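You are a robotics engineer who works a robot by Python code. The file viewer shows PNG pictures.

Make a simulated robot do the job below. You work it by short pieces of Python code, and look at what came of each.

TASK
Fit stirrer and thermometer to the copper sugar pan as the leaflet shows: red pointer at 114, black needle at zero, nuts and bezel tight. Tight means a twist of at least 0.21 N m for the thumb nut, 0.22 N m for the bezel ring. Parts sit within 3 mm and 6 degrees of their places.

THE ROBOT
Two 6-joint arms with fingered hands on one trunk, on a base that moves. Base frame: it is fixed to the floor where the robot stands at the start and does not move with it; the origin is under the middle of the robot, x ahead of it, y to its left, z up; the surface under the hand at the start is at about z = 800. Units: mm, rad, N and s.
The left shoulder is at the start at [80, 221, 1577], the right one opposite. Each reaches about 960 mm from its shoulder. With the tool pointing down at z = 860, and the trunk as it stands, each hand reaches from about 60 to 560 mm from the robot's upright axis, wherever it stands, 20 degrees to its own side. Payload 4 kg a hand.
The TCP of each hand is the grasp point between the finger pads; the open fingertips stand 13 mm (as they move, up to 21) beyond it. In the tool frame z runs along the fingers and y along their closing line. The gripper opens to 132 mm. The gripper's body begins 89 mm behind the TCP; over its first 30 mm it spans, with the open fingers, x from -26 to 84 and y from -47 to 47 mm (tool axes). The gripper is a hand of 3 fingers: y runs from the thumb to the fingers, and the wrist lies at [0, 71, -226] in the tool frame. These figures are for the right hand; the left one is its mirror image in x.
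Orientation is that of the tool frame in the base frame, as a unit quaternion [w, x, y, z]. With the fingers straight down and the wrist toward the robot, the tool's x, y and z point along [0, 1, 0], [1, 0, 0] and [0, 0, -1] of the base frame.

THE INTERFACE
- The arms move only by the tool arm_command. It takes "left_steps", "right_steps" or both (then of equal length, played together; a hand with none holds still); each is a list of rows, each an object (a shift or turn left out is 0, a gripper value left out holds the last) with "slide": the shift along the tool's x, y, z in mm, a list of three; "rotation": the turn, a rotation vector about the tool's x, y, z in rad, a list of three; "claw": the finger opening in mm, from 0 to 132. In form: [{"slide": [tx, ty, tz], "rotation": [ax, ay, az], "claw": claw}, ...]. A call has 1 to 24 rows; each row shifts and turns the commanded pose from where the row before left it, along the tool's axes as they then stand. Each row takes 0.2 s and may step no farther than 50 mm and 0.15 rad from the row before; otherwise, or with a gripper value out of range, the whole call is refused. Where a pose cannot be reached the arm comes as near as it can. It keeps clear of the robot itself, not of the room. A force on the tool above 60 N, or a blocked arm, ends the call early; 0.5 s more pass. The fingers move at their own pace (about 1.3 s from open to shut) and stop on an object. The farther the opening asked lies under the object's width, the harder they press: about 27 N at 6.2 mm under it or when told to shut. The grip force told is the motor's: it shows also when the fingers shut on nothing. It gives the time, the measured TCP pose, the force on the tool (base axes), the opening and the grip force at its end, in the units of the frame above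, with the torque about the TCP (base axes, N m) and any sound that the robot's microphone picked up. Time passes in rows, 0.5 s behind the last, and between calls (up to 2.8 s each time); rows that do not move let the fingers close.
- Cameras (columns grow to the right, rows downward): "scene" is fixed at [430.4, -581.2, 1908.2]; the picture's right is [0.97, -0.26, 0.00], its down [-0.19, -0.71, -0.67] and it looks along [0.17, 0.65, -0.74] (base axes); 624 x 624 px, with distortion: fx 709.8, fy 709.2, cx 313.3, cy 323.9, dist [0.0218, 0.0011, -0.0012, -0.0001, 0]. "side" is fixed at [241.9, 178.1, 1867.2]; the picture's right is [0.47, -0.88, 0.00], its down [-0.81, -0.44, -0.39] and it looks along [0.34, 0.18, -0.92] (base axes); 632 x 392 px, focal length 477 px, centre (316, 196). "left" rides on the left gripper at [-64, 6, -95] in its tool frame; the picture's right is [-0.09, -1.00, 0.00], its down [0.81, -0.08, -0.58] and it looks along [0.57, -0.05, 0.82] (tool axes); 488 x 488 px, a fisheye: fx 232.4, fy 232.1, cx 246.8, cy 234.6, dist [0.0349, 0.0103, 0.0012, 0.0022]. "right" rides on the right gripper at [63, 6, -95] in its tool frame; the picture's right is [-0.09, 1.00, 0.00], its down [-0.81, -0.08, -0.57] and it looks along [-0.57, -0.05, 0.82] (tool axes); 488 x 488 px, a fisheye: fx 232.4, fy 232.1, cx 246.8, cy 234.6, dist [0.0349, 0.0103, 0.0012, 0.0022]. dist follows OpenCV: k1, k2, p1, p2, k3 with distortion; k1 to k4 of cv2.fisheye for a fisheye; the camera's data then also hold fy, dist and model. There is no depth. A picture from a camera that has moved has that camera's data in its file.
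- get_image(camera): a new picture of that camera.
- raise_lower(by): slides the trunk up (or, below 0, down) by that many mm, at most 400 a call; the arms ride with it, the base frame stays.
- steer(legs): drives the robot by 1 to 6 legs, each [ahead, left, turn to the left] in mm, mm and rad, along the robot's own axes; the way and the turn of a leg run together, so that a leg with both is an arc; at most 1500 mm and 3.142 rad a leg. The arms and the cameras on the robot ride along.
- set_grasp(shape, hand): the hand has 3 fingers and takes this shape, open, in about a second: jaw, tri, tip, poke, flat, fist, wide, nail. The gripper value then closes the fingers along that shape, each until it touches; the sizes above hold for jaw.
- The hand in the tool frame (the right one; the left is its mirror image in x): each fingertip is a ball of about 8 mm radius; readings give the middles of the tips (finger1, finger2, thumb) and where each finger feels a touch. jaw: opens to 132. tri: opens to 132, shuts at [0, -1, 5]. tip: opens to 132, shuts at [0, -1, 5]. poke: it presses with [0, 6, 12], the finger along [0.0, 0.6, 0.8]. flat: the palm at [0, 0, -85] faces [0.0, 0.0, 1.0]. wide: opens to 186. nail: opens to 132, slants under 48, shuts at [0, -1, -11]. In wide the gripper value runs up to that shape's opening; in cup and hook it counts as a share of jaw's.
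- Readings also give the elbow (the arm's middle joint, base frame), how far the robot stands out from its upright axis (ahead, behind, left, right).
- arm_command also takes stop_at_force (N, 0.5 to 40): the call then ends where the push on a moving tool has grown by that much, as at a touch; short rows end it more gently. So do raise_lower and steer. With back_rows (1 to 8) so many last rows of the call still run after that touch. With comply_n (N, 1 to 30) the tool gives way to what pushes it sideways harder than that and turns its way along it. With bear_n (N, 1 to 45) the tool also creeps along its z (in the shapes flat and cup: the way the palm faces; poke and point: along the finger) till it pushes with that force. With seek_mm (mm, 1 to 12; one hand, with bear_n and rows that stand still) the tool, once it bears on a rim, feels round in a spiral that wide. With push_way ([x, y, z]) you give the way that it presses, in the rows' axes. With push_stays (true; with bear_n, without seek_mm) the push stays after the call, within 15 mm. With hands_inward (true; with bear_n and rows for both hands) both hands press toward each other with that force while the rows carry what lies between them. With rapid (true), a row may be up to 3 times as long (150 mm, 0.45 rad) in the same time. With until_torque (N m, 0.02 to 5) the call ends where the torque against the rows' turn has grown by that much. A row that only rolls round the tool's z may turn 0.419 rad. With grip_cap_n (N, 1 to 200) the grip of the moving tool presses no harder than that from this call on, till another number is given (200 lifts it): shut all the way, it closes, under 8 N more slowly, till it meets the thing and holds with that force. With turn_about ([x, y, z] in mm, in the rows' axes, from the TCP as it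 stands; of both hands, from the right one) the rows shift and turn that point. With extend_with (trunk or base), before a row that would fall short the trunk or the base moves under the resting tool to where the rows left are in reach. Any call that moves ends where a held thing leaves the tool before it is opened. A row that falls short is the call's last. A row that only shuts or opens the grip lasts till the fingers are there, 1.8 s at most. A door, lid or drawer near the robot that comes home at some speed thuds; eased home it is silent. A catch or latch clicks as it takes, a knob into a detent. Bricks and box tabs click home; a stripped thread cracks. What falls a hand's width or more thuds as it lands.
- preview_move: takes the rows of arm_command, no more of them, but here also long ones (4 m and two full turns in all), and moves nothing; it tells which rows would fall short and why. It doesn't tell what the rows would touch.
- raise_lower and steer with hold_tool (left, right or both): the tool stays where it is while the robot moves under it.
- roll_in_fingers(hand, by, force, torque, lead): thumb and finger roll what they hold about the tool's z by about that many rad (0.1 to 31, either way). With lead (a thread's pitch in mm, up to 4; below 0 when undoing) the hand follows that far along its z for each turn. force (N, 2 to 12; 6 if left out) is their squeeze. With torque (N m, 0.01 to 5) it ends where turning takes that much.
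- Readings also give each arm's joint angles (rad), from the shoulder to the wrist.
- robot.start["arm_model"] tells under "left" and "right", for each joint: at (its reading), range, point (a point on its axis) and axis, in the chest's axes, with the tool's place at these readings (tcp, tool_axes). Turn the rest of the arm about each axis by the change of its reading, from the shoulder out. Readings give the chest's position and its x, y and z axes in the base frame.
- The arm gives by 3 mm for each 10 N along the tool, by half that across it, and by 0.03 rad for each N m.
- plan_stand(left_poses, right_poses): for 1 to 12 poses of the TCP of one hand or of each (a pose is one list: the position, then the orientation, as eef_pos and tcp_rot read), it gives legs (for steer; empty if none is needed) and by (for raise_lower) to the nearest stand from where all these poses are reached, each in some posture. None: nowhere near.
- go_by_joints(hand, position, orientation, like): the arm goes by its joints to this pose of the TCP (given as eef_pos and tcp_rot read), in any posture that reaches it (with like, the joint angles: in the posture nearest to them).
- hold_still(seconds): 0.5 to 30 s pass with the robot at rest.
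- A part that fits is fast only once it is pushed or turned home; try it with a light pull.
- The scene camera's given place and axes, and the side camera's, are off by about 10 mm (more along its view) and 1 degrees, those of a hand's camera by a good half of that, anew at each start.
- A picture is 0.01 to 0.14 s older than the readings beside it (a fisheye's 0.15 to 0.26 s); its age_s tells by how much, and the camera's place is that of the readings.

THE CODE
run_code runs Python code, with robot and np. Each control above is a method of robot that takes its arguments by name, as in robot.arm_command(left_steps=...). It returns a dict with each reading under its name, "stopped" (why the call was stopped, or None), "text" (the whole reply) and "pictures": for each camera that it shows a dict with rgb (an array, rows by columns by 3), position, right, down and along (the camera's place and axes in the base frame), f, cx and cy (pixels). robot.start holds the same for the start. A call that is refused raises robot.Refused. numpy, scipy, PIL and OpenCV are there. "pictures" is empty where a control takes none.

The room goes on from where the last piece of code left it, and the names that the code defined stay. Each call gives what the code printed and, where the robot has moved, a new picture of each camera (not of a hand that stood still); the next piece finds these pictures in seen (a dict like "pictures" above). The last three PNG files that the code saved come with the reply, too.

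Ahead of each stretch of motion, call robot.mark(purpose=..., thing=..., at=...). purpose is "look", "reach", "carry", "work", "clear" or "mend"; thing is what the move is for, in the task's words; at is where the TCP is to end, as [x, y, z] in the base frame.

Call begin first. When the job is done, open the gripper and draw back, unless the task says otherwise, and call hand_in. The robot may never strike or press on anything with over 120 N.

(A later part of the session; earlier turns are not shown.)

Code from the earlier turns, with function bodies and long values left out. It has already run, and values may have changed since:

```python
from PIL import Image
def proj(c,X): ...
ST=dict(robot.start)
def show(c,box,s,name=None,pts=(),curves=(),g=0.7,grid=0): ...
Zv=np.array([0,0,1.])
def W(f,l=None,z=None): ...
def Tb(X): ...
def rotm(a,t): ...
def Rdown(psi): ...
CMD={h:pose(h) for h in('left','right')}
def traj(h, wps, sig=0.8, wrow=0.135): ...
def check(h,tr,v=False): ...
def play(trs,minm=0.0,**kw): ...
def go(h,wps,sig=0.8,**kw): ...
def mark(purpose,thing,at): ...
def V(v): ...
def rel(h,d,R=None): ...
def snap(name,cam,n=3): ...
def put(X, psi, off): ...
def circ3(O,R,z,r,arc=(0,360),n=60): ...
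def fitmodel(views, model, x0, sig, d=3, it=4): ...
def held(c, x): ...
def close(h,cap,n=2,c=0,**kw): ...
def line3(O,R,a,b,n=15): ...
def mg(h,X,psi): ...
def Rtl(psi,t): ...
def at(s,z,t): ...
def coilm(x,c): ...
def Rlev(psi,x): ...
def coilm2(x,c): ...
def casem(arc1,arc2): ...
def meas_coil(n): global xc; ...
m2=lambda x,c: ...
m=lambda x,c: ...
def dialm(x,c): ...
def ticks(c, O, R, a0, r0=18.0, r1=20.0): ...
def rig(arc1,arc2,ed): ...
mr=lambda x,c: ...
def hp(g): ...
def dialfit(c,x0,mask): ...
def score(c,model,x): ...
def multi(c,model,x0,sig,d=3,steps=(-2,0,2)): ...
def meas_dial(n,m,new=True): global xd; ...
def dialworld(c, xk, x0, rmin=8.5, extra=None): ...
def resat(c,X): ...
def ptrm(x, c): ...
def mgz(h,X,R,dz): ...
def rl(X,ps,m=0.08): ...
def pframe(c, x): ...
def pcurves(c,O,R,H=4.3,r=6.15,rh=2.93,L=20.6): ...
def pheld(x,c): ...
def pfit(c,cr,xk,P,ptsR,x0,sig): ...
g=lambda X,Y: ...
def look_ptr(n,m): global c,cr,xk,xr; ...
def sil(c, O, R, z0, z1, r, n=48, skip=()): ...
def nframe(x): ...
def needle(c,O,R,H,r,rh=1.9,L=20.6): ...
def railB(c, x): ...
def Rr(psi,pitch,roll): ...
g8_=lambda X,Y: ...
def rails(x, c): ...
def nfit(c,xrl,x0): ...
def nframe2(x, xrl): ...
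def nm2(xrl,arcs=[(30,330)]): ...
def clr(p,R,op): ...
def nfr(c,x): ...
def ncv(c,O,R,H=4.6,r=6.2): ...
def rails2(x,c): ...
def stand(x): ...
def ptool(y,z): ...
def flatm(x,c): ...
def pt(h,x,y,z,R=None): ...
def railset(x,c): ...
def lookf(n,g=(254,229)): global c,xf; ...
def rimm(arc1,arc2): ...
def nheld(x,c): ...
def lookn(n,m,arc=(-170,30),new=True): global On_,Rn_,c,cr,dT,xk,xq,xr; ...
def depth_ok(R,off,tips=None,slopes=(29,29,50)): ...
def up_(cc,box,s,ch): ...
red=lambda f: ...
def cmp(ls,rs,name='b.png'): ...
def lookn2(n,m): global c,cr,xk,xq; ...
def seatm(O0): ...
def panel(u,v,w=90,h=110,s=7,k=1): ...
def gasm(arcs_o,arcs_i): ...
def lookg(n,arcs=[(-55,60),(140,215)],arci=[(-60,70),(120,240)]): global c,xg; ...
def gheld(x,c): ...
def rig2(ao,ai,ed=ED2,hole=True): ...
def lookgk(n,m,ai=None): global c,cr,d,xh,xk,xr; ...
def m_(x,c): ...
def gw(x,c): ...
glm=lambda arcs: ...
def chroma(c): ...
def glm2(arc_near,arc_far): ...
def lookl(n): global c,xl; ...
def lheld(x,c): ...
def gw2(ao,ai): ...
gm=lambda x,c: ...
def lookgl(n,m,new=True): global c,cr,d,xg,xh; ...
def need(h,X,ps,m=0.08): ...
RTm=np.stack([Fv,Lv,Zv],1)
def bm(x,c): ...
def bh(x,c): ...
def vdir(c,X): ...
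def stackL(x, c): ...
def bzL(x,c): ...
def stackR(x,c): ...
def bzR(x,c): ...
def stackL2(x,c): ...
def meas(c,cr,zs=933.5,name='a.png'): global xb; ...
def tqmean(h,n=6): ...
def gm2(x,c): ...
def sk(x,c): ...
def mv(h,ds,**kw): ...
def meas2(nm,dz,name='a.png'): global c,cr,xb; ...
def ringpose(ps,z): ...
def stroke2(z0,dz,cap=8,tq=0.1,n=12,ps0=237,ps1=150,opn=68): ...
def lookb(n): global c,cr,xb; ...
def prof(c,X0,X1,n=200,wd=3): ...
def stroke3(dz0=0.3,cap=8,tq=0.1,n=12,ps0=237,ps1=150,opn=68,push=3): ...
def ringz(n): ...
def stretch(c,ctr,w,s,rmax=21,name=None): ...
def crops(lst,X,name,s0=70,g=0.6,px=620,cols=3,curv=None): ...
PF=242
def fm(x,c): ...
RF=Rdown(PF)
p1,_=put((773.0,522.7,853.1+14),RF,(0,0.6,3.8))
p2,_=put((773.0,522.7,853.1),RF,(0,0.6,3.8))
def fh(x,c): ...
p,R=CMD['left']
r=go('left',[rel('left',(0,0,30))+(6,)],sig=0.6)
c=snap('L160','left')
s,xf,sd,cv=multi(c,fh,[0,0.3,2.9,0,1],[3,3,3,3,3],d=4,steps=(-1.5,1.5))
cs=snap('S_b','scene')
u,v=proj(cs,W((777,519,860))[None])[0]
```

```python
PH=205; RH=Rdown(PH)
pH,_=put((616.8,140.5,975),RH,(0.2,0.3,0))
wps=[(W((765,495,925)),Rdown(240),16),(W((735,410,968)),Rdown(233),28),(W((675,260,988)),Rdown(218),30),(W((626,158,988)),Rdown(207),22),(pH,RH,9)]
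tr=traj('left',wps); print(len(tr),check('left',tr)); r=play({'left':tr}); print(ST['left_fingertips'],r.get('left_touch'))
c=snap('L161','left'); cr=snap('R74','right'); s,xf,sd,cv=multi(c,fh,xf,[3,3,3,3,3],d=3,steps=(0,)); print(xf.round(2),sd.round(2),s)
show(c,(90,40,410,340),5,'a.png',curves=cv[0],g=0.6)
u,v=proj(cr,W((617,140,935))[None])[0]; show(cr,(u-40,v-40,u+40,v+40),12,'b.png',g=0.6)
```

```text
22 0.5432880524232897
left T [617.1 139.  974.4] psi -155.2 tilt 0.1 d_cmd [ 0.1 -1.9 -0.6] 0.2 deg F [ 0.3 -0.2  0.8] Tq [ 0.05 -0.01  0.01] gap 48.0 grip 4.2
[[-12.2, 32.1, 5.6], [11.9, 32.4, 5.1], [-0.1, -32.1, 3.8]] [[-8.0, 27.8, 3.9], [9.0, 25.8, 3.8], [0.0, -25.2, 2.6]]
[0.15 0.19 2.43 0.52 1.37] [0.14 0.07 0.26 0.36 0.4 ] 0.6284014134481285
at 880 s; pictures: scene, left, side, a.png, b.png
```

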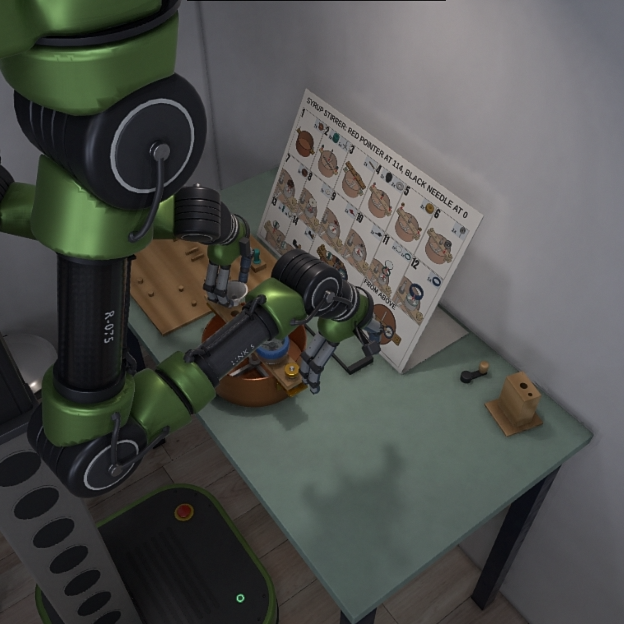

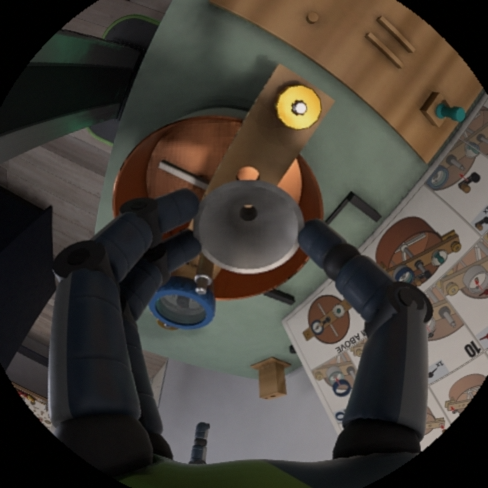

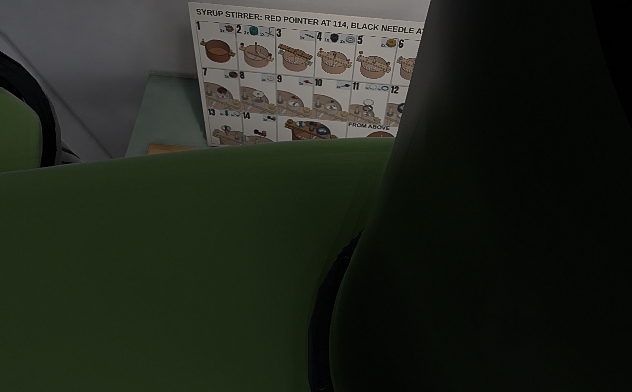

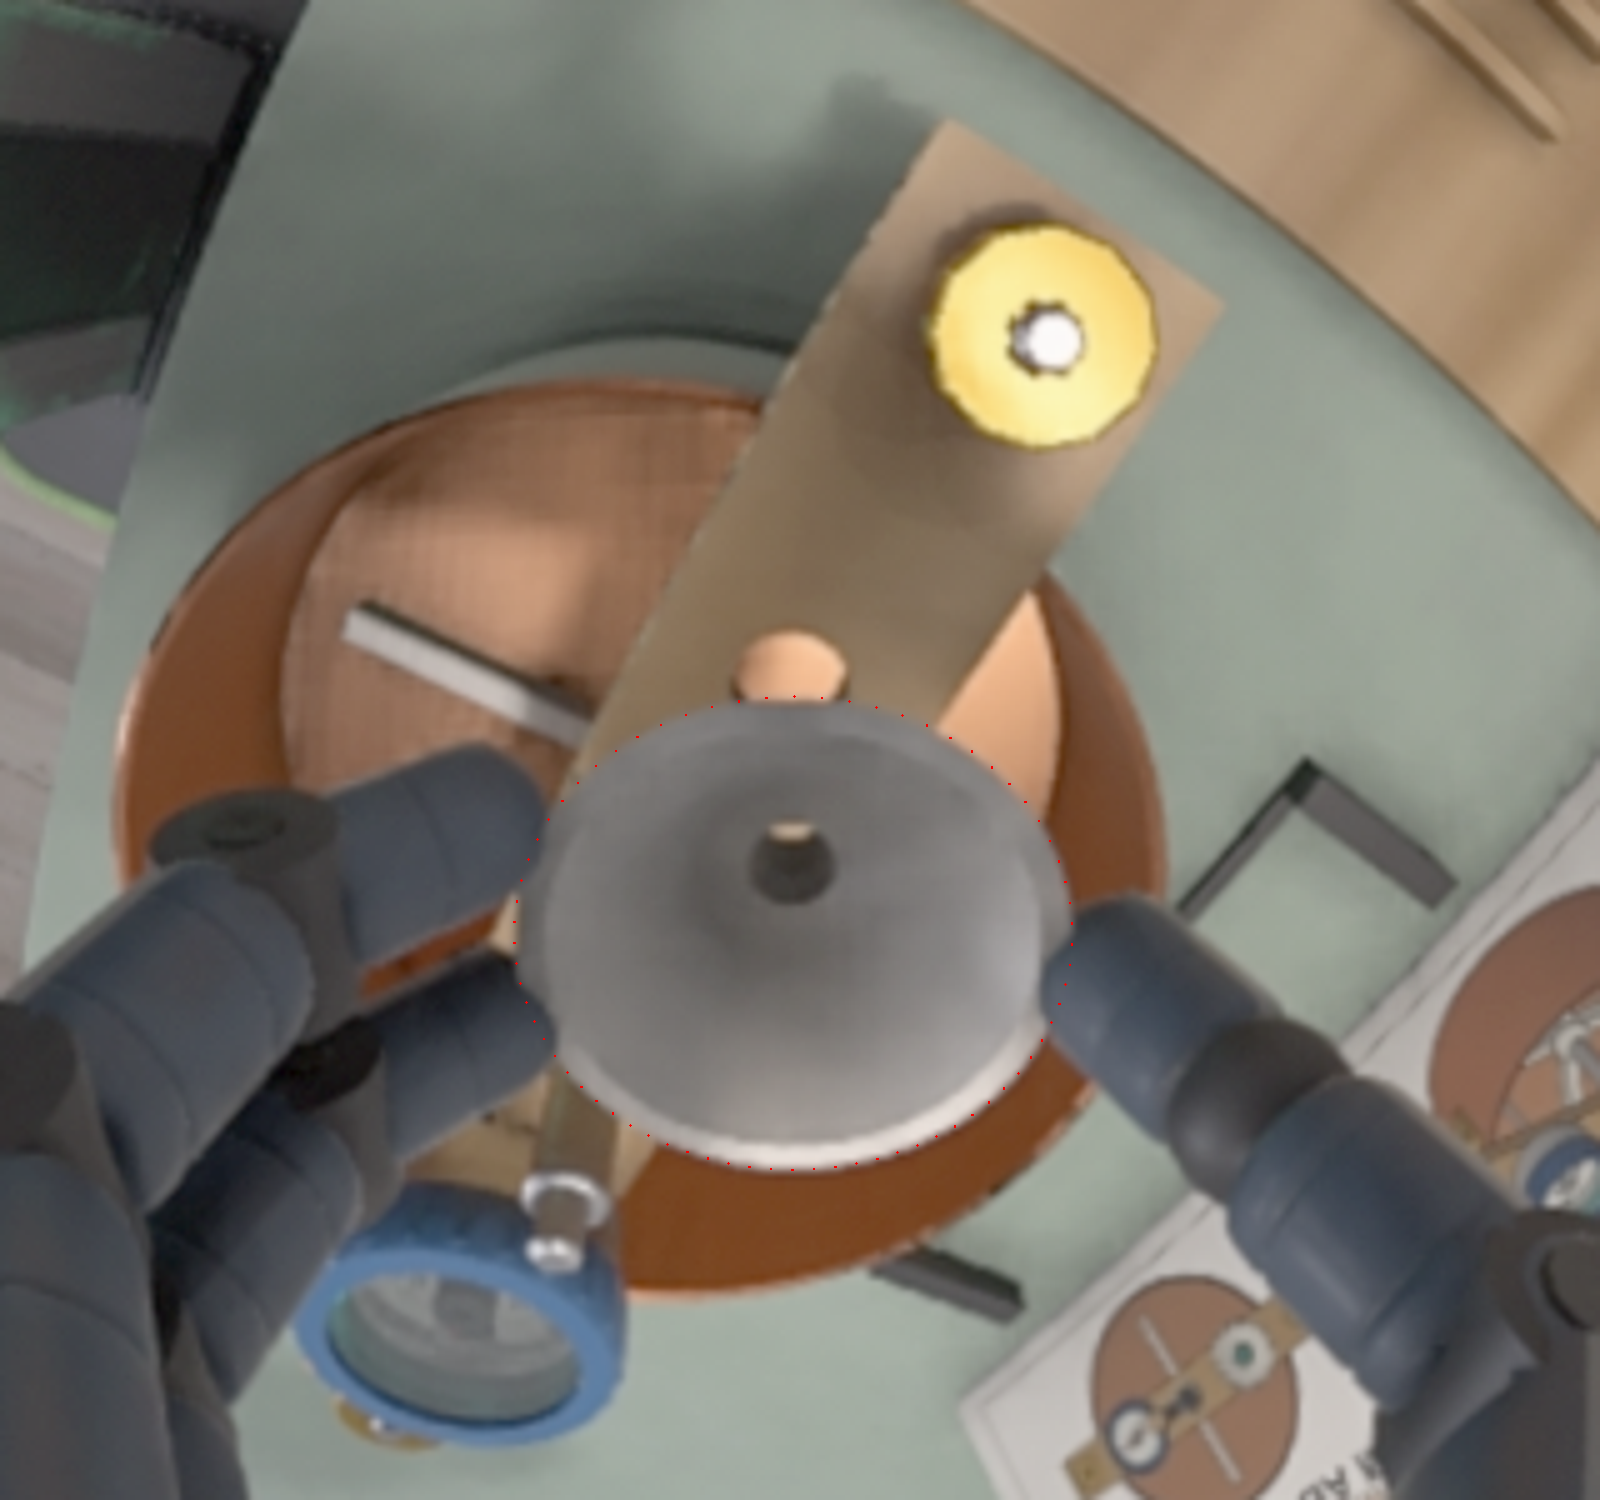

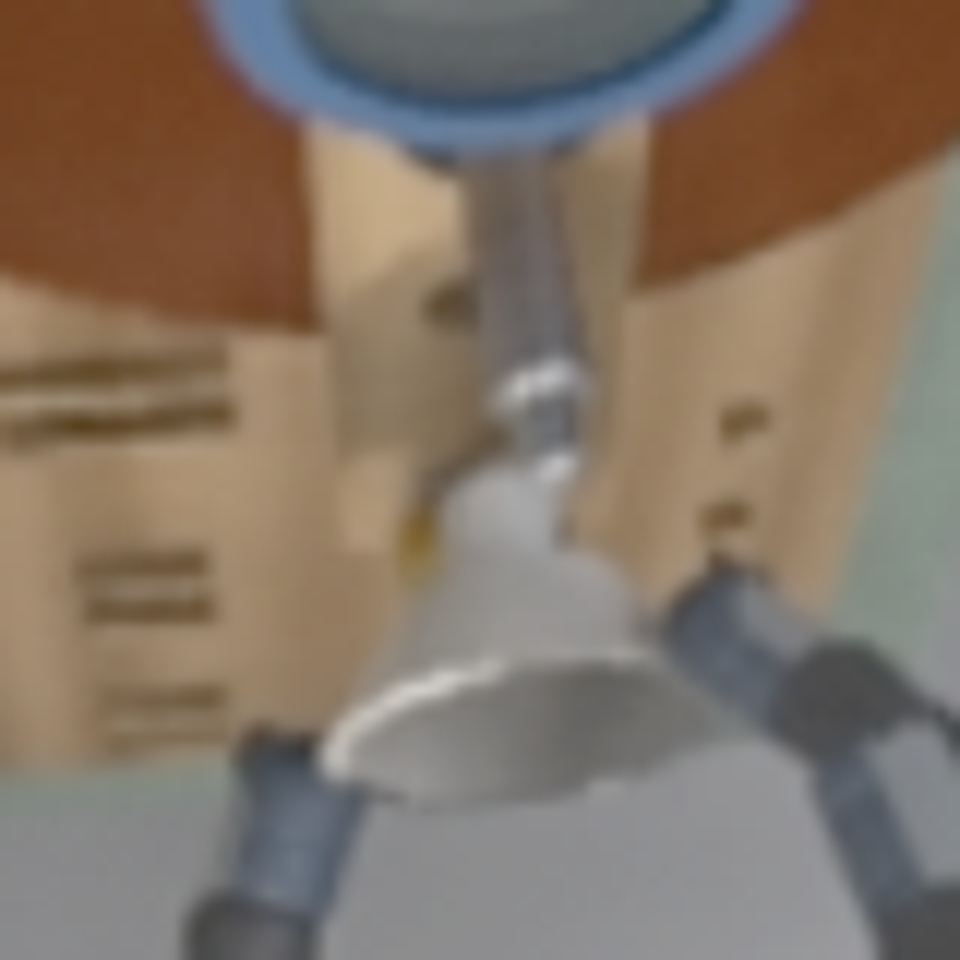

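```python
c0=V('L158'); x0f=np.array([0.67,0.36,4.18,0,0])
def thr0(x,c):
    O,R=held(c,x0f); O=O+R@np.array([0,x[2],0]); return [circ3(O,R,x[0],x[1],(-120,120),36)]
for d0 in (22,24,26):
    x,sd,cv=fitmodel([c0],thr0,[d0,4.7,0],[3,1,1],d=3,it=5); print(x.round(2),sd.round(2),round(score(c0,thr0,x),2))
def bot0(x,c):
    O,R=held(c,x0f); return [circ3(O,R,x[0],4.7,(-25,25),72)]
ims=[]
for n in ('L158','L159','L160','L161'):
    ims.append(show(V(n),(233,197,263,227),16,g=0.6,grid=5))
im=Image.new('RGB',(1920,480))
for i,a_ in enumerate(ims): im.paste(a_,(i*480,0))
im.save('a.png')
O,R=held(c0,x0f)
for d_ in (22,24,26,36,38,40,42): print(d_,proj(c0,np.array([O+R@np.array([s_*4.7,0,d_]) for s_ in(-1,0,1)])).round(1).tolist())
```

```text
[18.15  4.34  0.06] [0.26 0.1  0.1 ] 0.71
[22.89  3.81  0.11] [0.29 0.1  0.11] 0.62
[22.93  3.82  0.11] [0.29 0.1  0.11] 0.61
22 [[248.4, 202.1], [247.6, 209.5], [246.9, 216.5]]
24 [[248.3, 200.5], [247.6, 207.8], [246.9, 214.8]]
26 [[248.3, 199.0], [247.6, 206.2], [246.9, 213.1]]
36 [[248.2, 191.8], [247.5, 198.6], [246.9, 205.3]]
38 [[248.2, 190.4], [247.5, 197.2], [246.8, 203.8]]
40 [[248.2, 189.1], [247.5, 195.8], [246.8, 202.4]]
42 [[248.1, 187.9], [247.5, 194.5], [246.8, 201.0]]
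at 880 s; pictures: a.png
```

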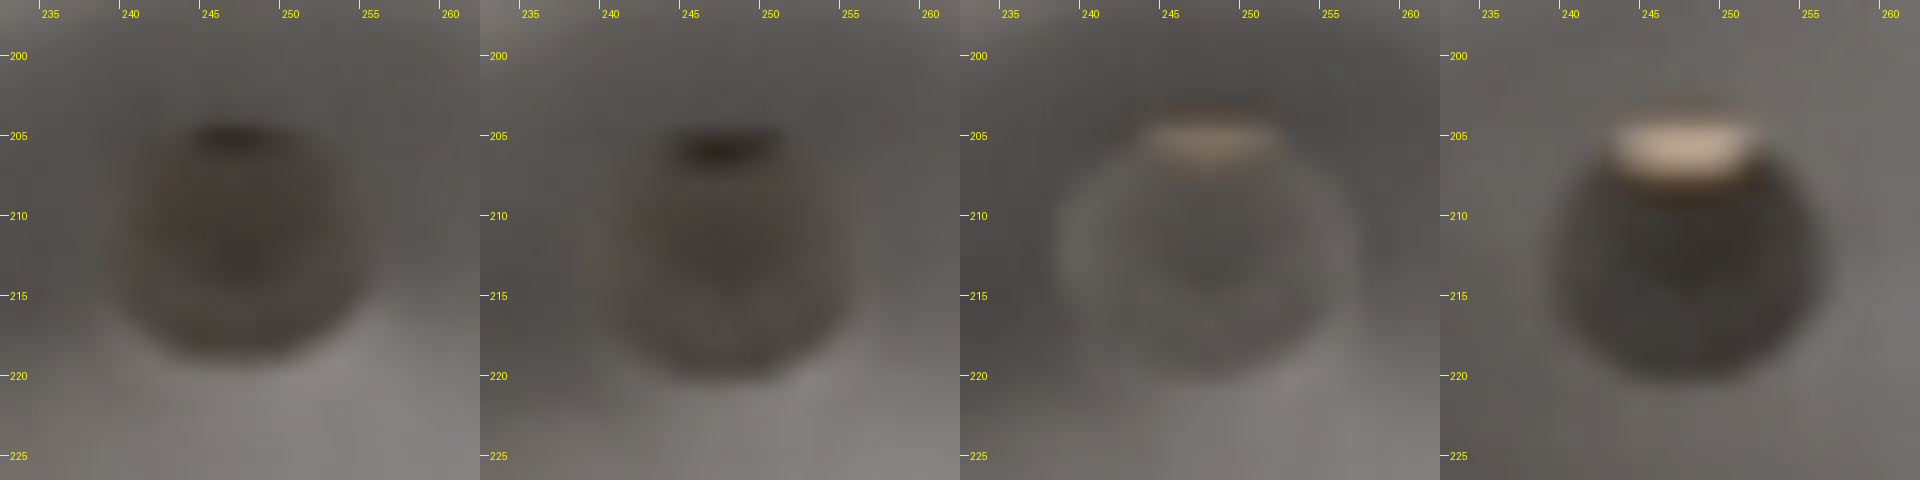

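```python
def brm(hole=True,arc=(30,200),l0=8):
    def m(x,c):   # x: hole f,l,z,yaw, end distance, nut f,l offset
        O=W(x[:3]); B=RTm@rotm(Zv,np.radians(x[3]))
        out=[line3(O,B,(-22,l0,0),(-22,x[4]-3,0),25),line3(O,B,(22,l0,0),(22,x[4]-3,0),25),line3(O,B,(-19,x[4],0),(19,x[4],0),15),circ3(O+B@np.array([x[5],x[6],0]),B,14.7,x[7],(0,350),36)]
        if hole: out.append(circ3(O,B,0,7.85,arc,36))
        return out
    return m
s,xh,sd,cv=multi(c,brm(),[616.8,140.5,905.3,0,80,1,61,14.6],[3,3,2,2,5,2,3,1],d=5,steps=(-1.5,1.5)); print(xh.round(2),sd.round(2),s)
xh2,sd,cv=fitmodel([c],brm(),xh,[3,3,2,2,5,2,3,1],d=2,it=4); print(xh2.round(2))
def spout(c,xf): O,R=held(c,xf); return O+R@np.array([0,0,35.5])
print('spout',Tb(spout(c,xf)).round(2),'hole-spout',(xh2[:3]-Tb(spout(c,xf))).round(2))
show(c,(190,50,350,215),9,'a.png',curves=cv[0],g=0.6)
```

```text
[614.82 143.86 906.92   0.44  77.44   1.05  58.85  13.12] [0.14 0.18 0.45 0.13 0.26 0.12 0.22 0.07] 0.6927193862233642
[614.78 143.91 907.09   0.42  77.35   1.02  58.78  13.09]
spout [617.53 139.96 937.09] hole-spout [ -2.75   3.96 -29.99]
at 880 s; pictures: a.png
```

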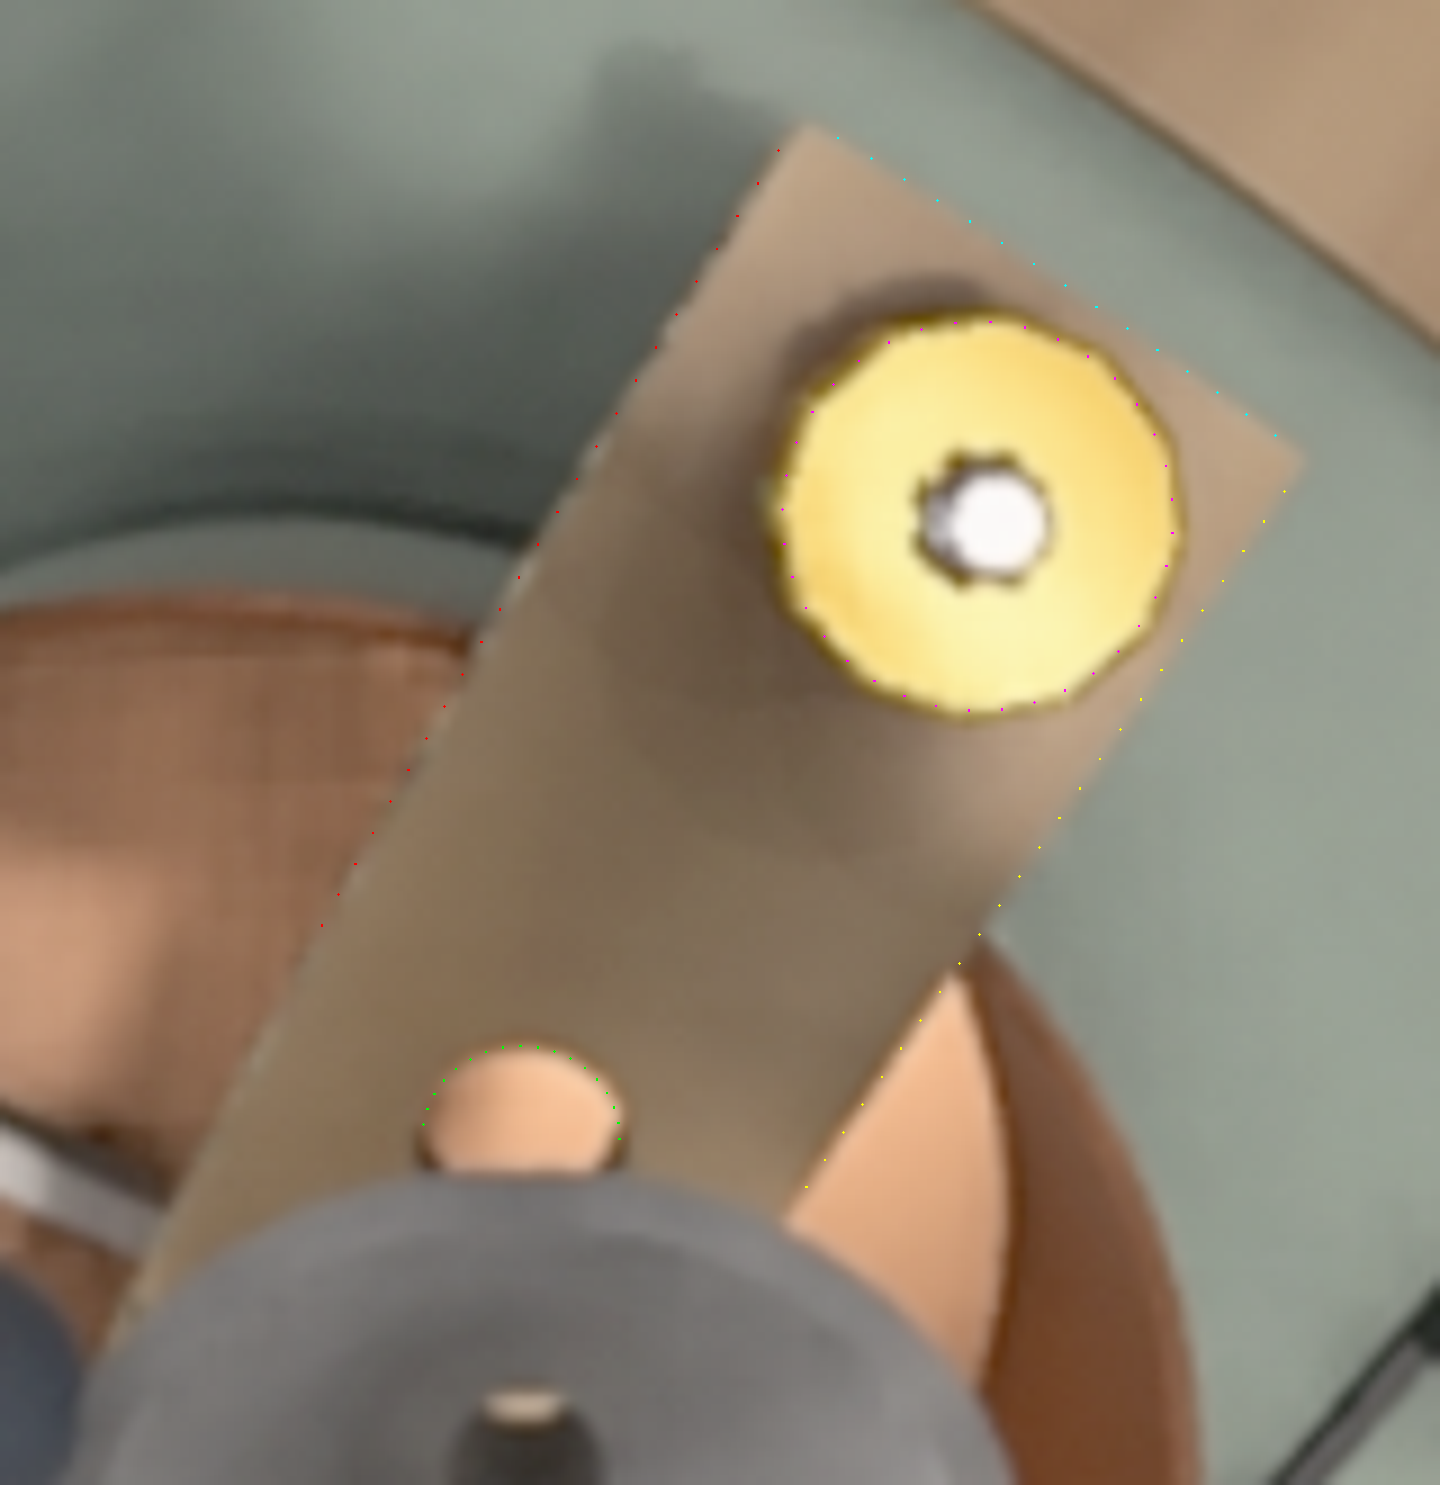

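```python
xh3,sd,cv=fitmodel([c],brm(),np.r_[xh2[:2],906.3,xh2[3:]],[3,3,.01,2,5,2,3,1],d=2,it=4); print(xh3.round(2))
d=xh3[:3]-Tb(spout(c,xf)); print(d)
r=go('left',[rel('left',(d[0],d[1],-12))+(6,),rel('left',(d[0],d[1],d[2]+3))+(5,)],sig=0.6); print(r.get('left_touch'))
def measF(n,zz=906.3):
    global c,cr,xf,xh4
    c=snap('L%d'%n,'left'); cr=snap('R_%d'%n,'right'); xf,sd,cvf=fitmodel([c],fh,xf,[3,3,3,3,3],d=3,it=4); print('funnel',xf.round(2))
    for sz in (2,.01):
        xh4,sd,cv=fitmodel([c],brm(False,l0=18),np.r_[xh3[:2],zz,xh3[3:]],[3,3,sz,1,.01,.01,.01,.2],d=3,it=5); print(xh4.round(2),'hole-spout',(xh4[:3]-Tb(spout(c,xf))).round(2))
    i1=show(c,(170,30,360,290),4,curves=cv[0]+cvf[0],g=0.6)
    u,v=proj(cr,W((617,140,925))[None])[0]; i2=show(cr,(u-30,v-30,u+30,v+30),17,g=0.6)
    im=Image.new('RGB',(1780,1040)); im.paste(i1,(0,0)); im.paste(i2,(760,0)); im.save('a.png')
measF(162)
```

```text
[614.96 143.71 906.3    0.43  77.68   1.02  59.02  13.17]
[ -2.57   3.75 -30.79]
left T [613.9 142.4 947.3] psi -155.2 tilt 0.1 d_cmd [-0.5 -2.2  0.1] 0.2 deg F [ 0.4 -0.3  0.2] Tq [-0.01 -0.02 -0.01] gap 48.0 grip 4.5
[[-8.0, 27.2, 3.5], [8.7, 26.0, 4.1], [0.4, -24.4, 2.9]]
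funnel [0.02 0.37 2.29 0.74 1.43]
[615.66 145.84 906.33   0.35  77.68   1.02  59.02  12.97] hole-spout [ 0.78  2.05 -3.11]
[615.67 145.83 906.3    0.35  77.68   1.02  59.02  12.97] hole-spout [ 0.79  2.05 -3.14]
at 882 s; pictures: scene, left, side, a.png
```

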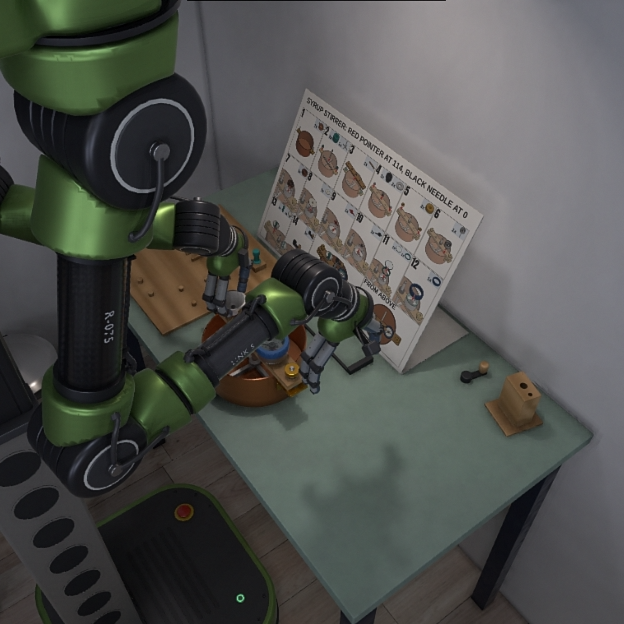

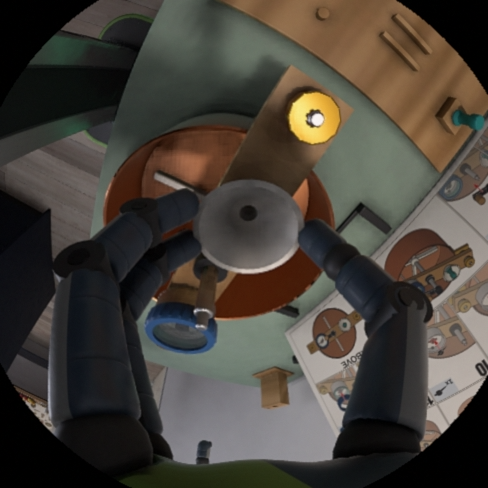

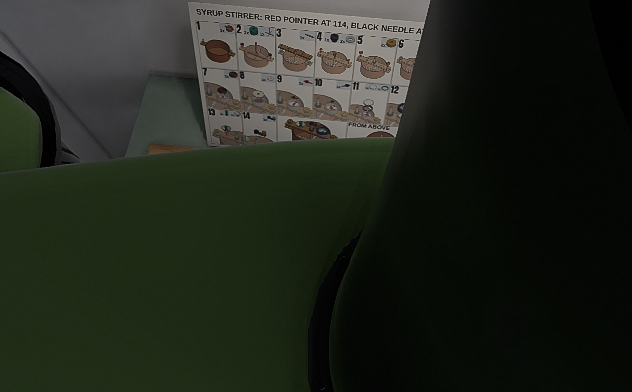

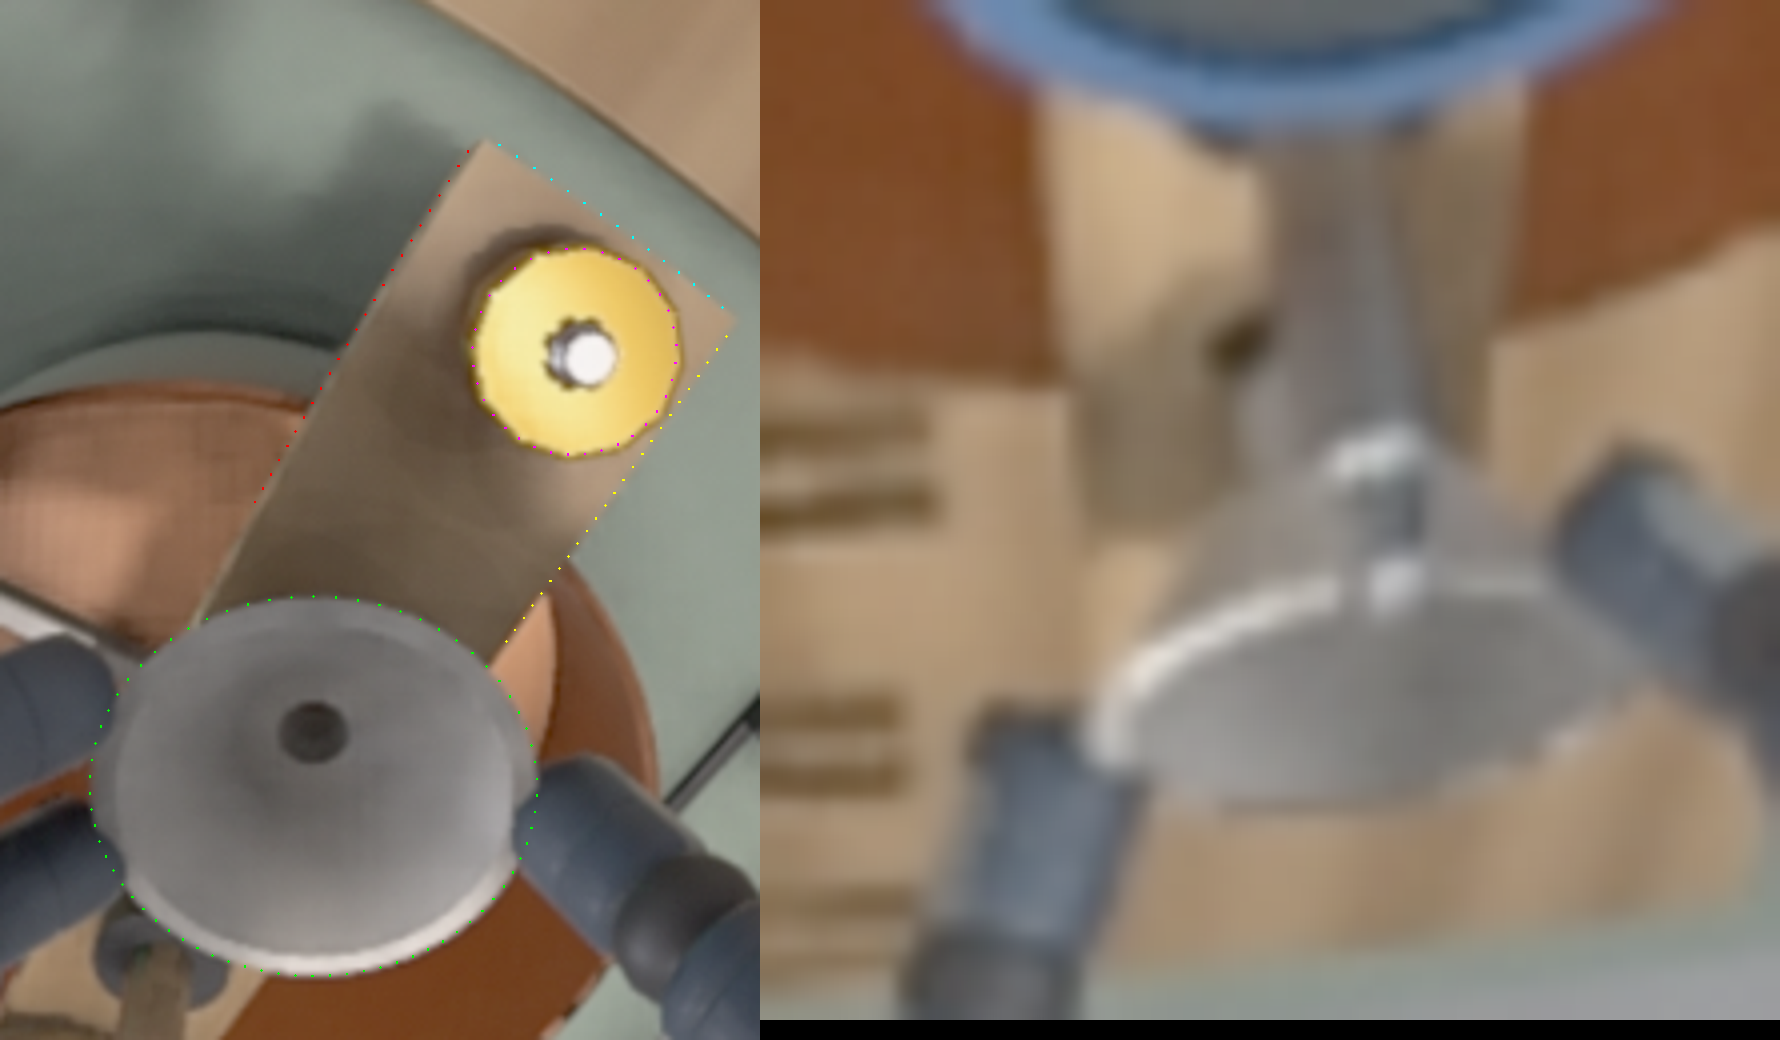

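```python
r=mv('left',[(0.5,1.0,-0.5),(0.5,1.05,-0.6)]); measF(163)
```

```text
left T [614.6 144.8 944.9] psi -155.2 tilt 0.2 d_cmd [-0.8 -1.8 -1.2] 0.3 deg F [-0.  -0.3 -0.7] Tq [-0.    0.02 -0.07] gap 48.0 grip 3.7
funnel [-0.    0.35  2.32  0.62  1.54]
[616.09 143.55 908.25   0.61  77.68   1.02  59.02  12.83] hole-spout [ 0.24 -2.22 -0.06]
[617.36 143.83 906.3    1.47  77.68   1.02  59.02  12.97] hole-spout [ 1.51 -1.94 -2.01]
at 883 s; pictures: scene, side, a.png
```

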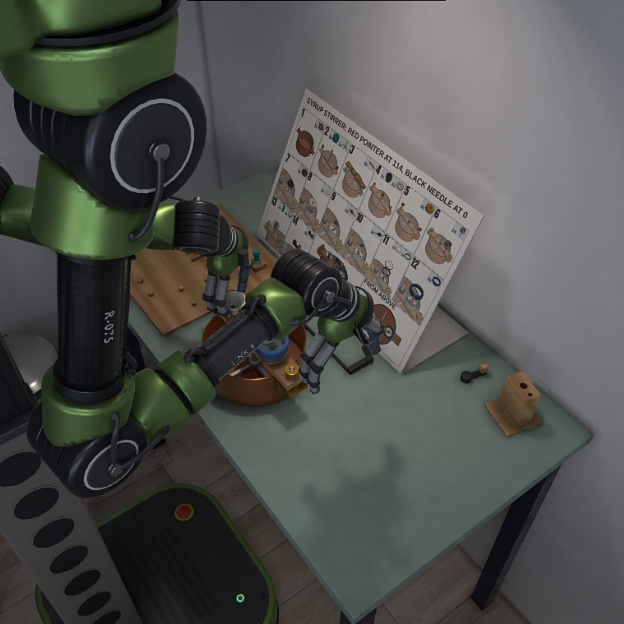

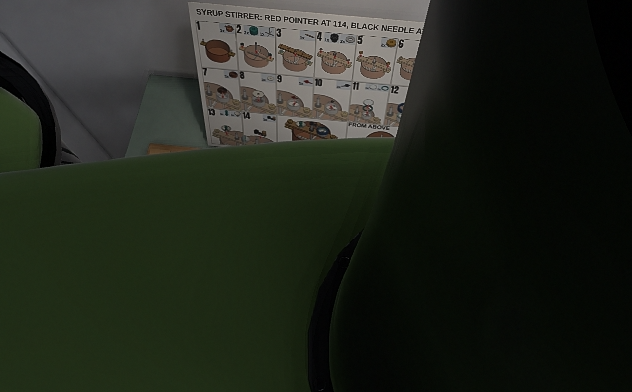

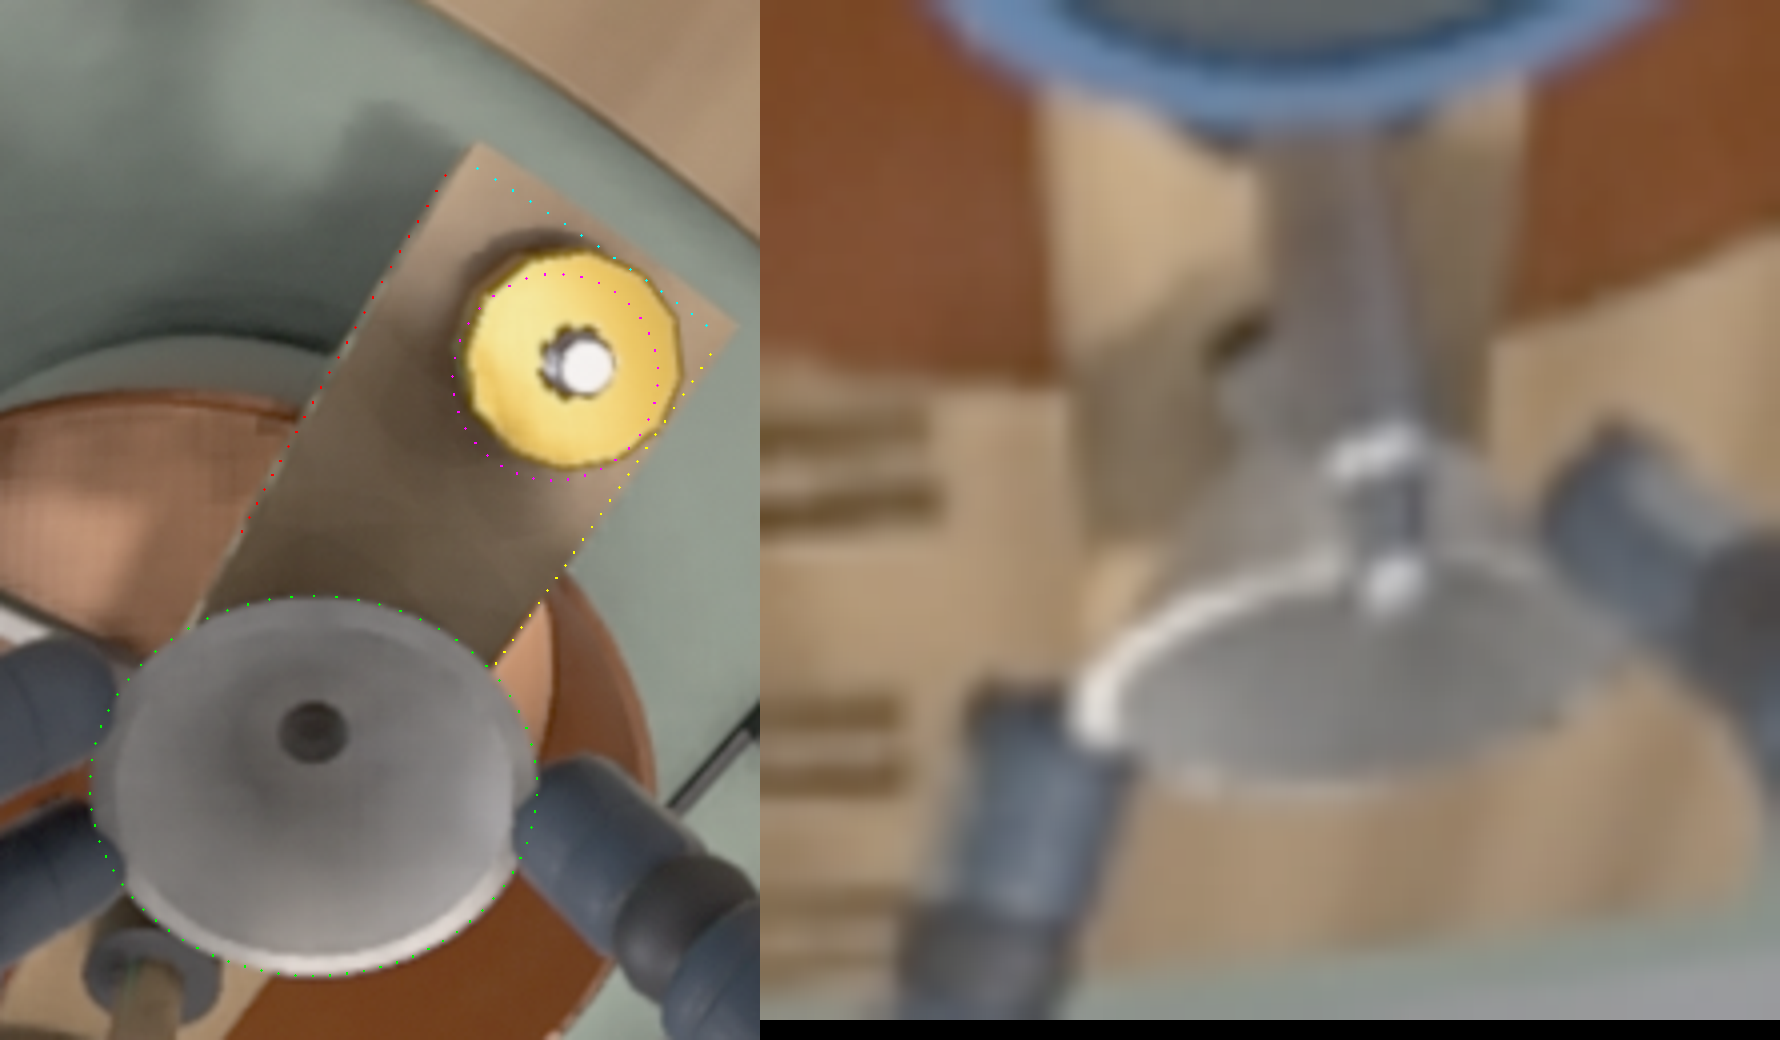

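```python
for n in ('L162','L163'):
    c=V(n); xf,sd,cvf=fitmodel([c],fh,xf,[3,3,3,3,3],d=3,it=4)
    s,xh4,sd,cv=multi(c,brm(False,l0=18),np.r_[615.7,146.3,907,xh3[3:]],[3,3,2,1,.01,.01,.01,.2],d=3,steps=(-1,0,1)); print(n,xh4.round(2),round(s,2),'hole-spout',(xh4[:3]-Tb(spout(c,xf))).round(2))
    def bsh(x,c): return [circ3(W(x[:3]),RTm,0,x[3],[(170,250),(300,350)],48)]
    s,xq,sd,cq=multi(c,bsh,[616.5,xh4[1]-63,xh4[2]+4,12],[3,3,.01,1],d=3); print('  bush',xq.round(2),round(s,2),'hole-bush',(xh4[:3]-xq[:3]).round(2))
show(c,(170,30,360,310),5,'a.png',curves=cv[0]+cvf[0]+cq[0],g=0.6)
c_=V('L148')
def hb(x,c):
    return [circ3(W(x[:3]),RTm,0,x[3],(0,350),36)]
s,xa,sd,ca=multi(c_,hb,[617,142,905.3,7.85],[3,3,.01,1],d=4,steps=(-3,0,3)); s2,xq,sd,cq=multi(c_,lambda x,c:[circ3(W(x[:3]),RTm,0,x[3],(60,300),48)],[617,79,909.3,12],[3,3,.01,1],d=4,steps=(-3,0,3)); print(xa.round(2),xq.round(2),s,s2,(xa-xq).round(2))
show(c_,(310,80,460,200),10,'b.png',curves=ca[0]+cq[0],g=0.6)
```

```text
L162 [615.64 145.84 906.35   0.32  77.68   1.02  59.02  12.97] 0.6 hole-spout [ 0.75  2.04 -3.1 ]
  bush [619.05  78.75 910.35  13.35] 0.75 hole-bush [-3.41 67.09 -4.  ]
L163 [615.9  146.68 908.43   0.32  77.68   1.02  59.02  12.94] 0.57 hole-spout [0.04 0.97 0.14]
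  bush [619.02  79.18 912.43  13.34] 0.68 hole-bush [-3.11 67.5  -4.  ]
[615.98 142.53 905.3    8.18] [619.02  81.73 909.3   13.74] 0.9399068317337176 0.7748515598697612 [-3.04 60.8  -4.   -5.56]
at 883 s; pictures: a.png, b.png
```

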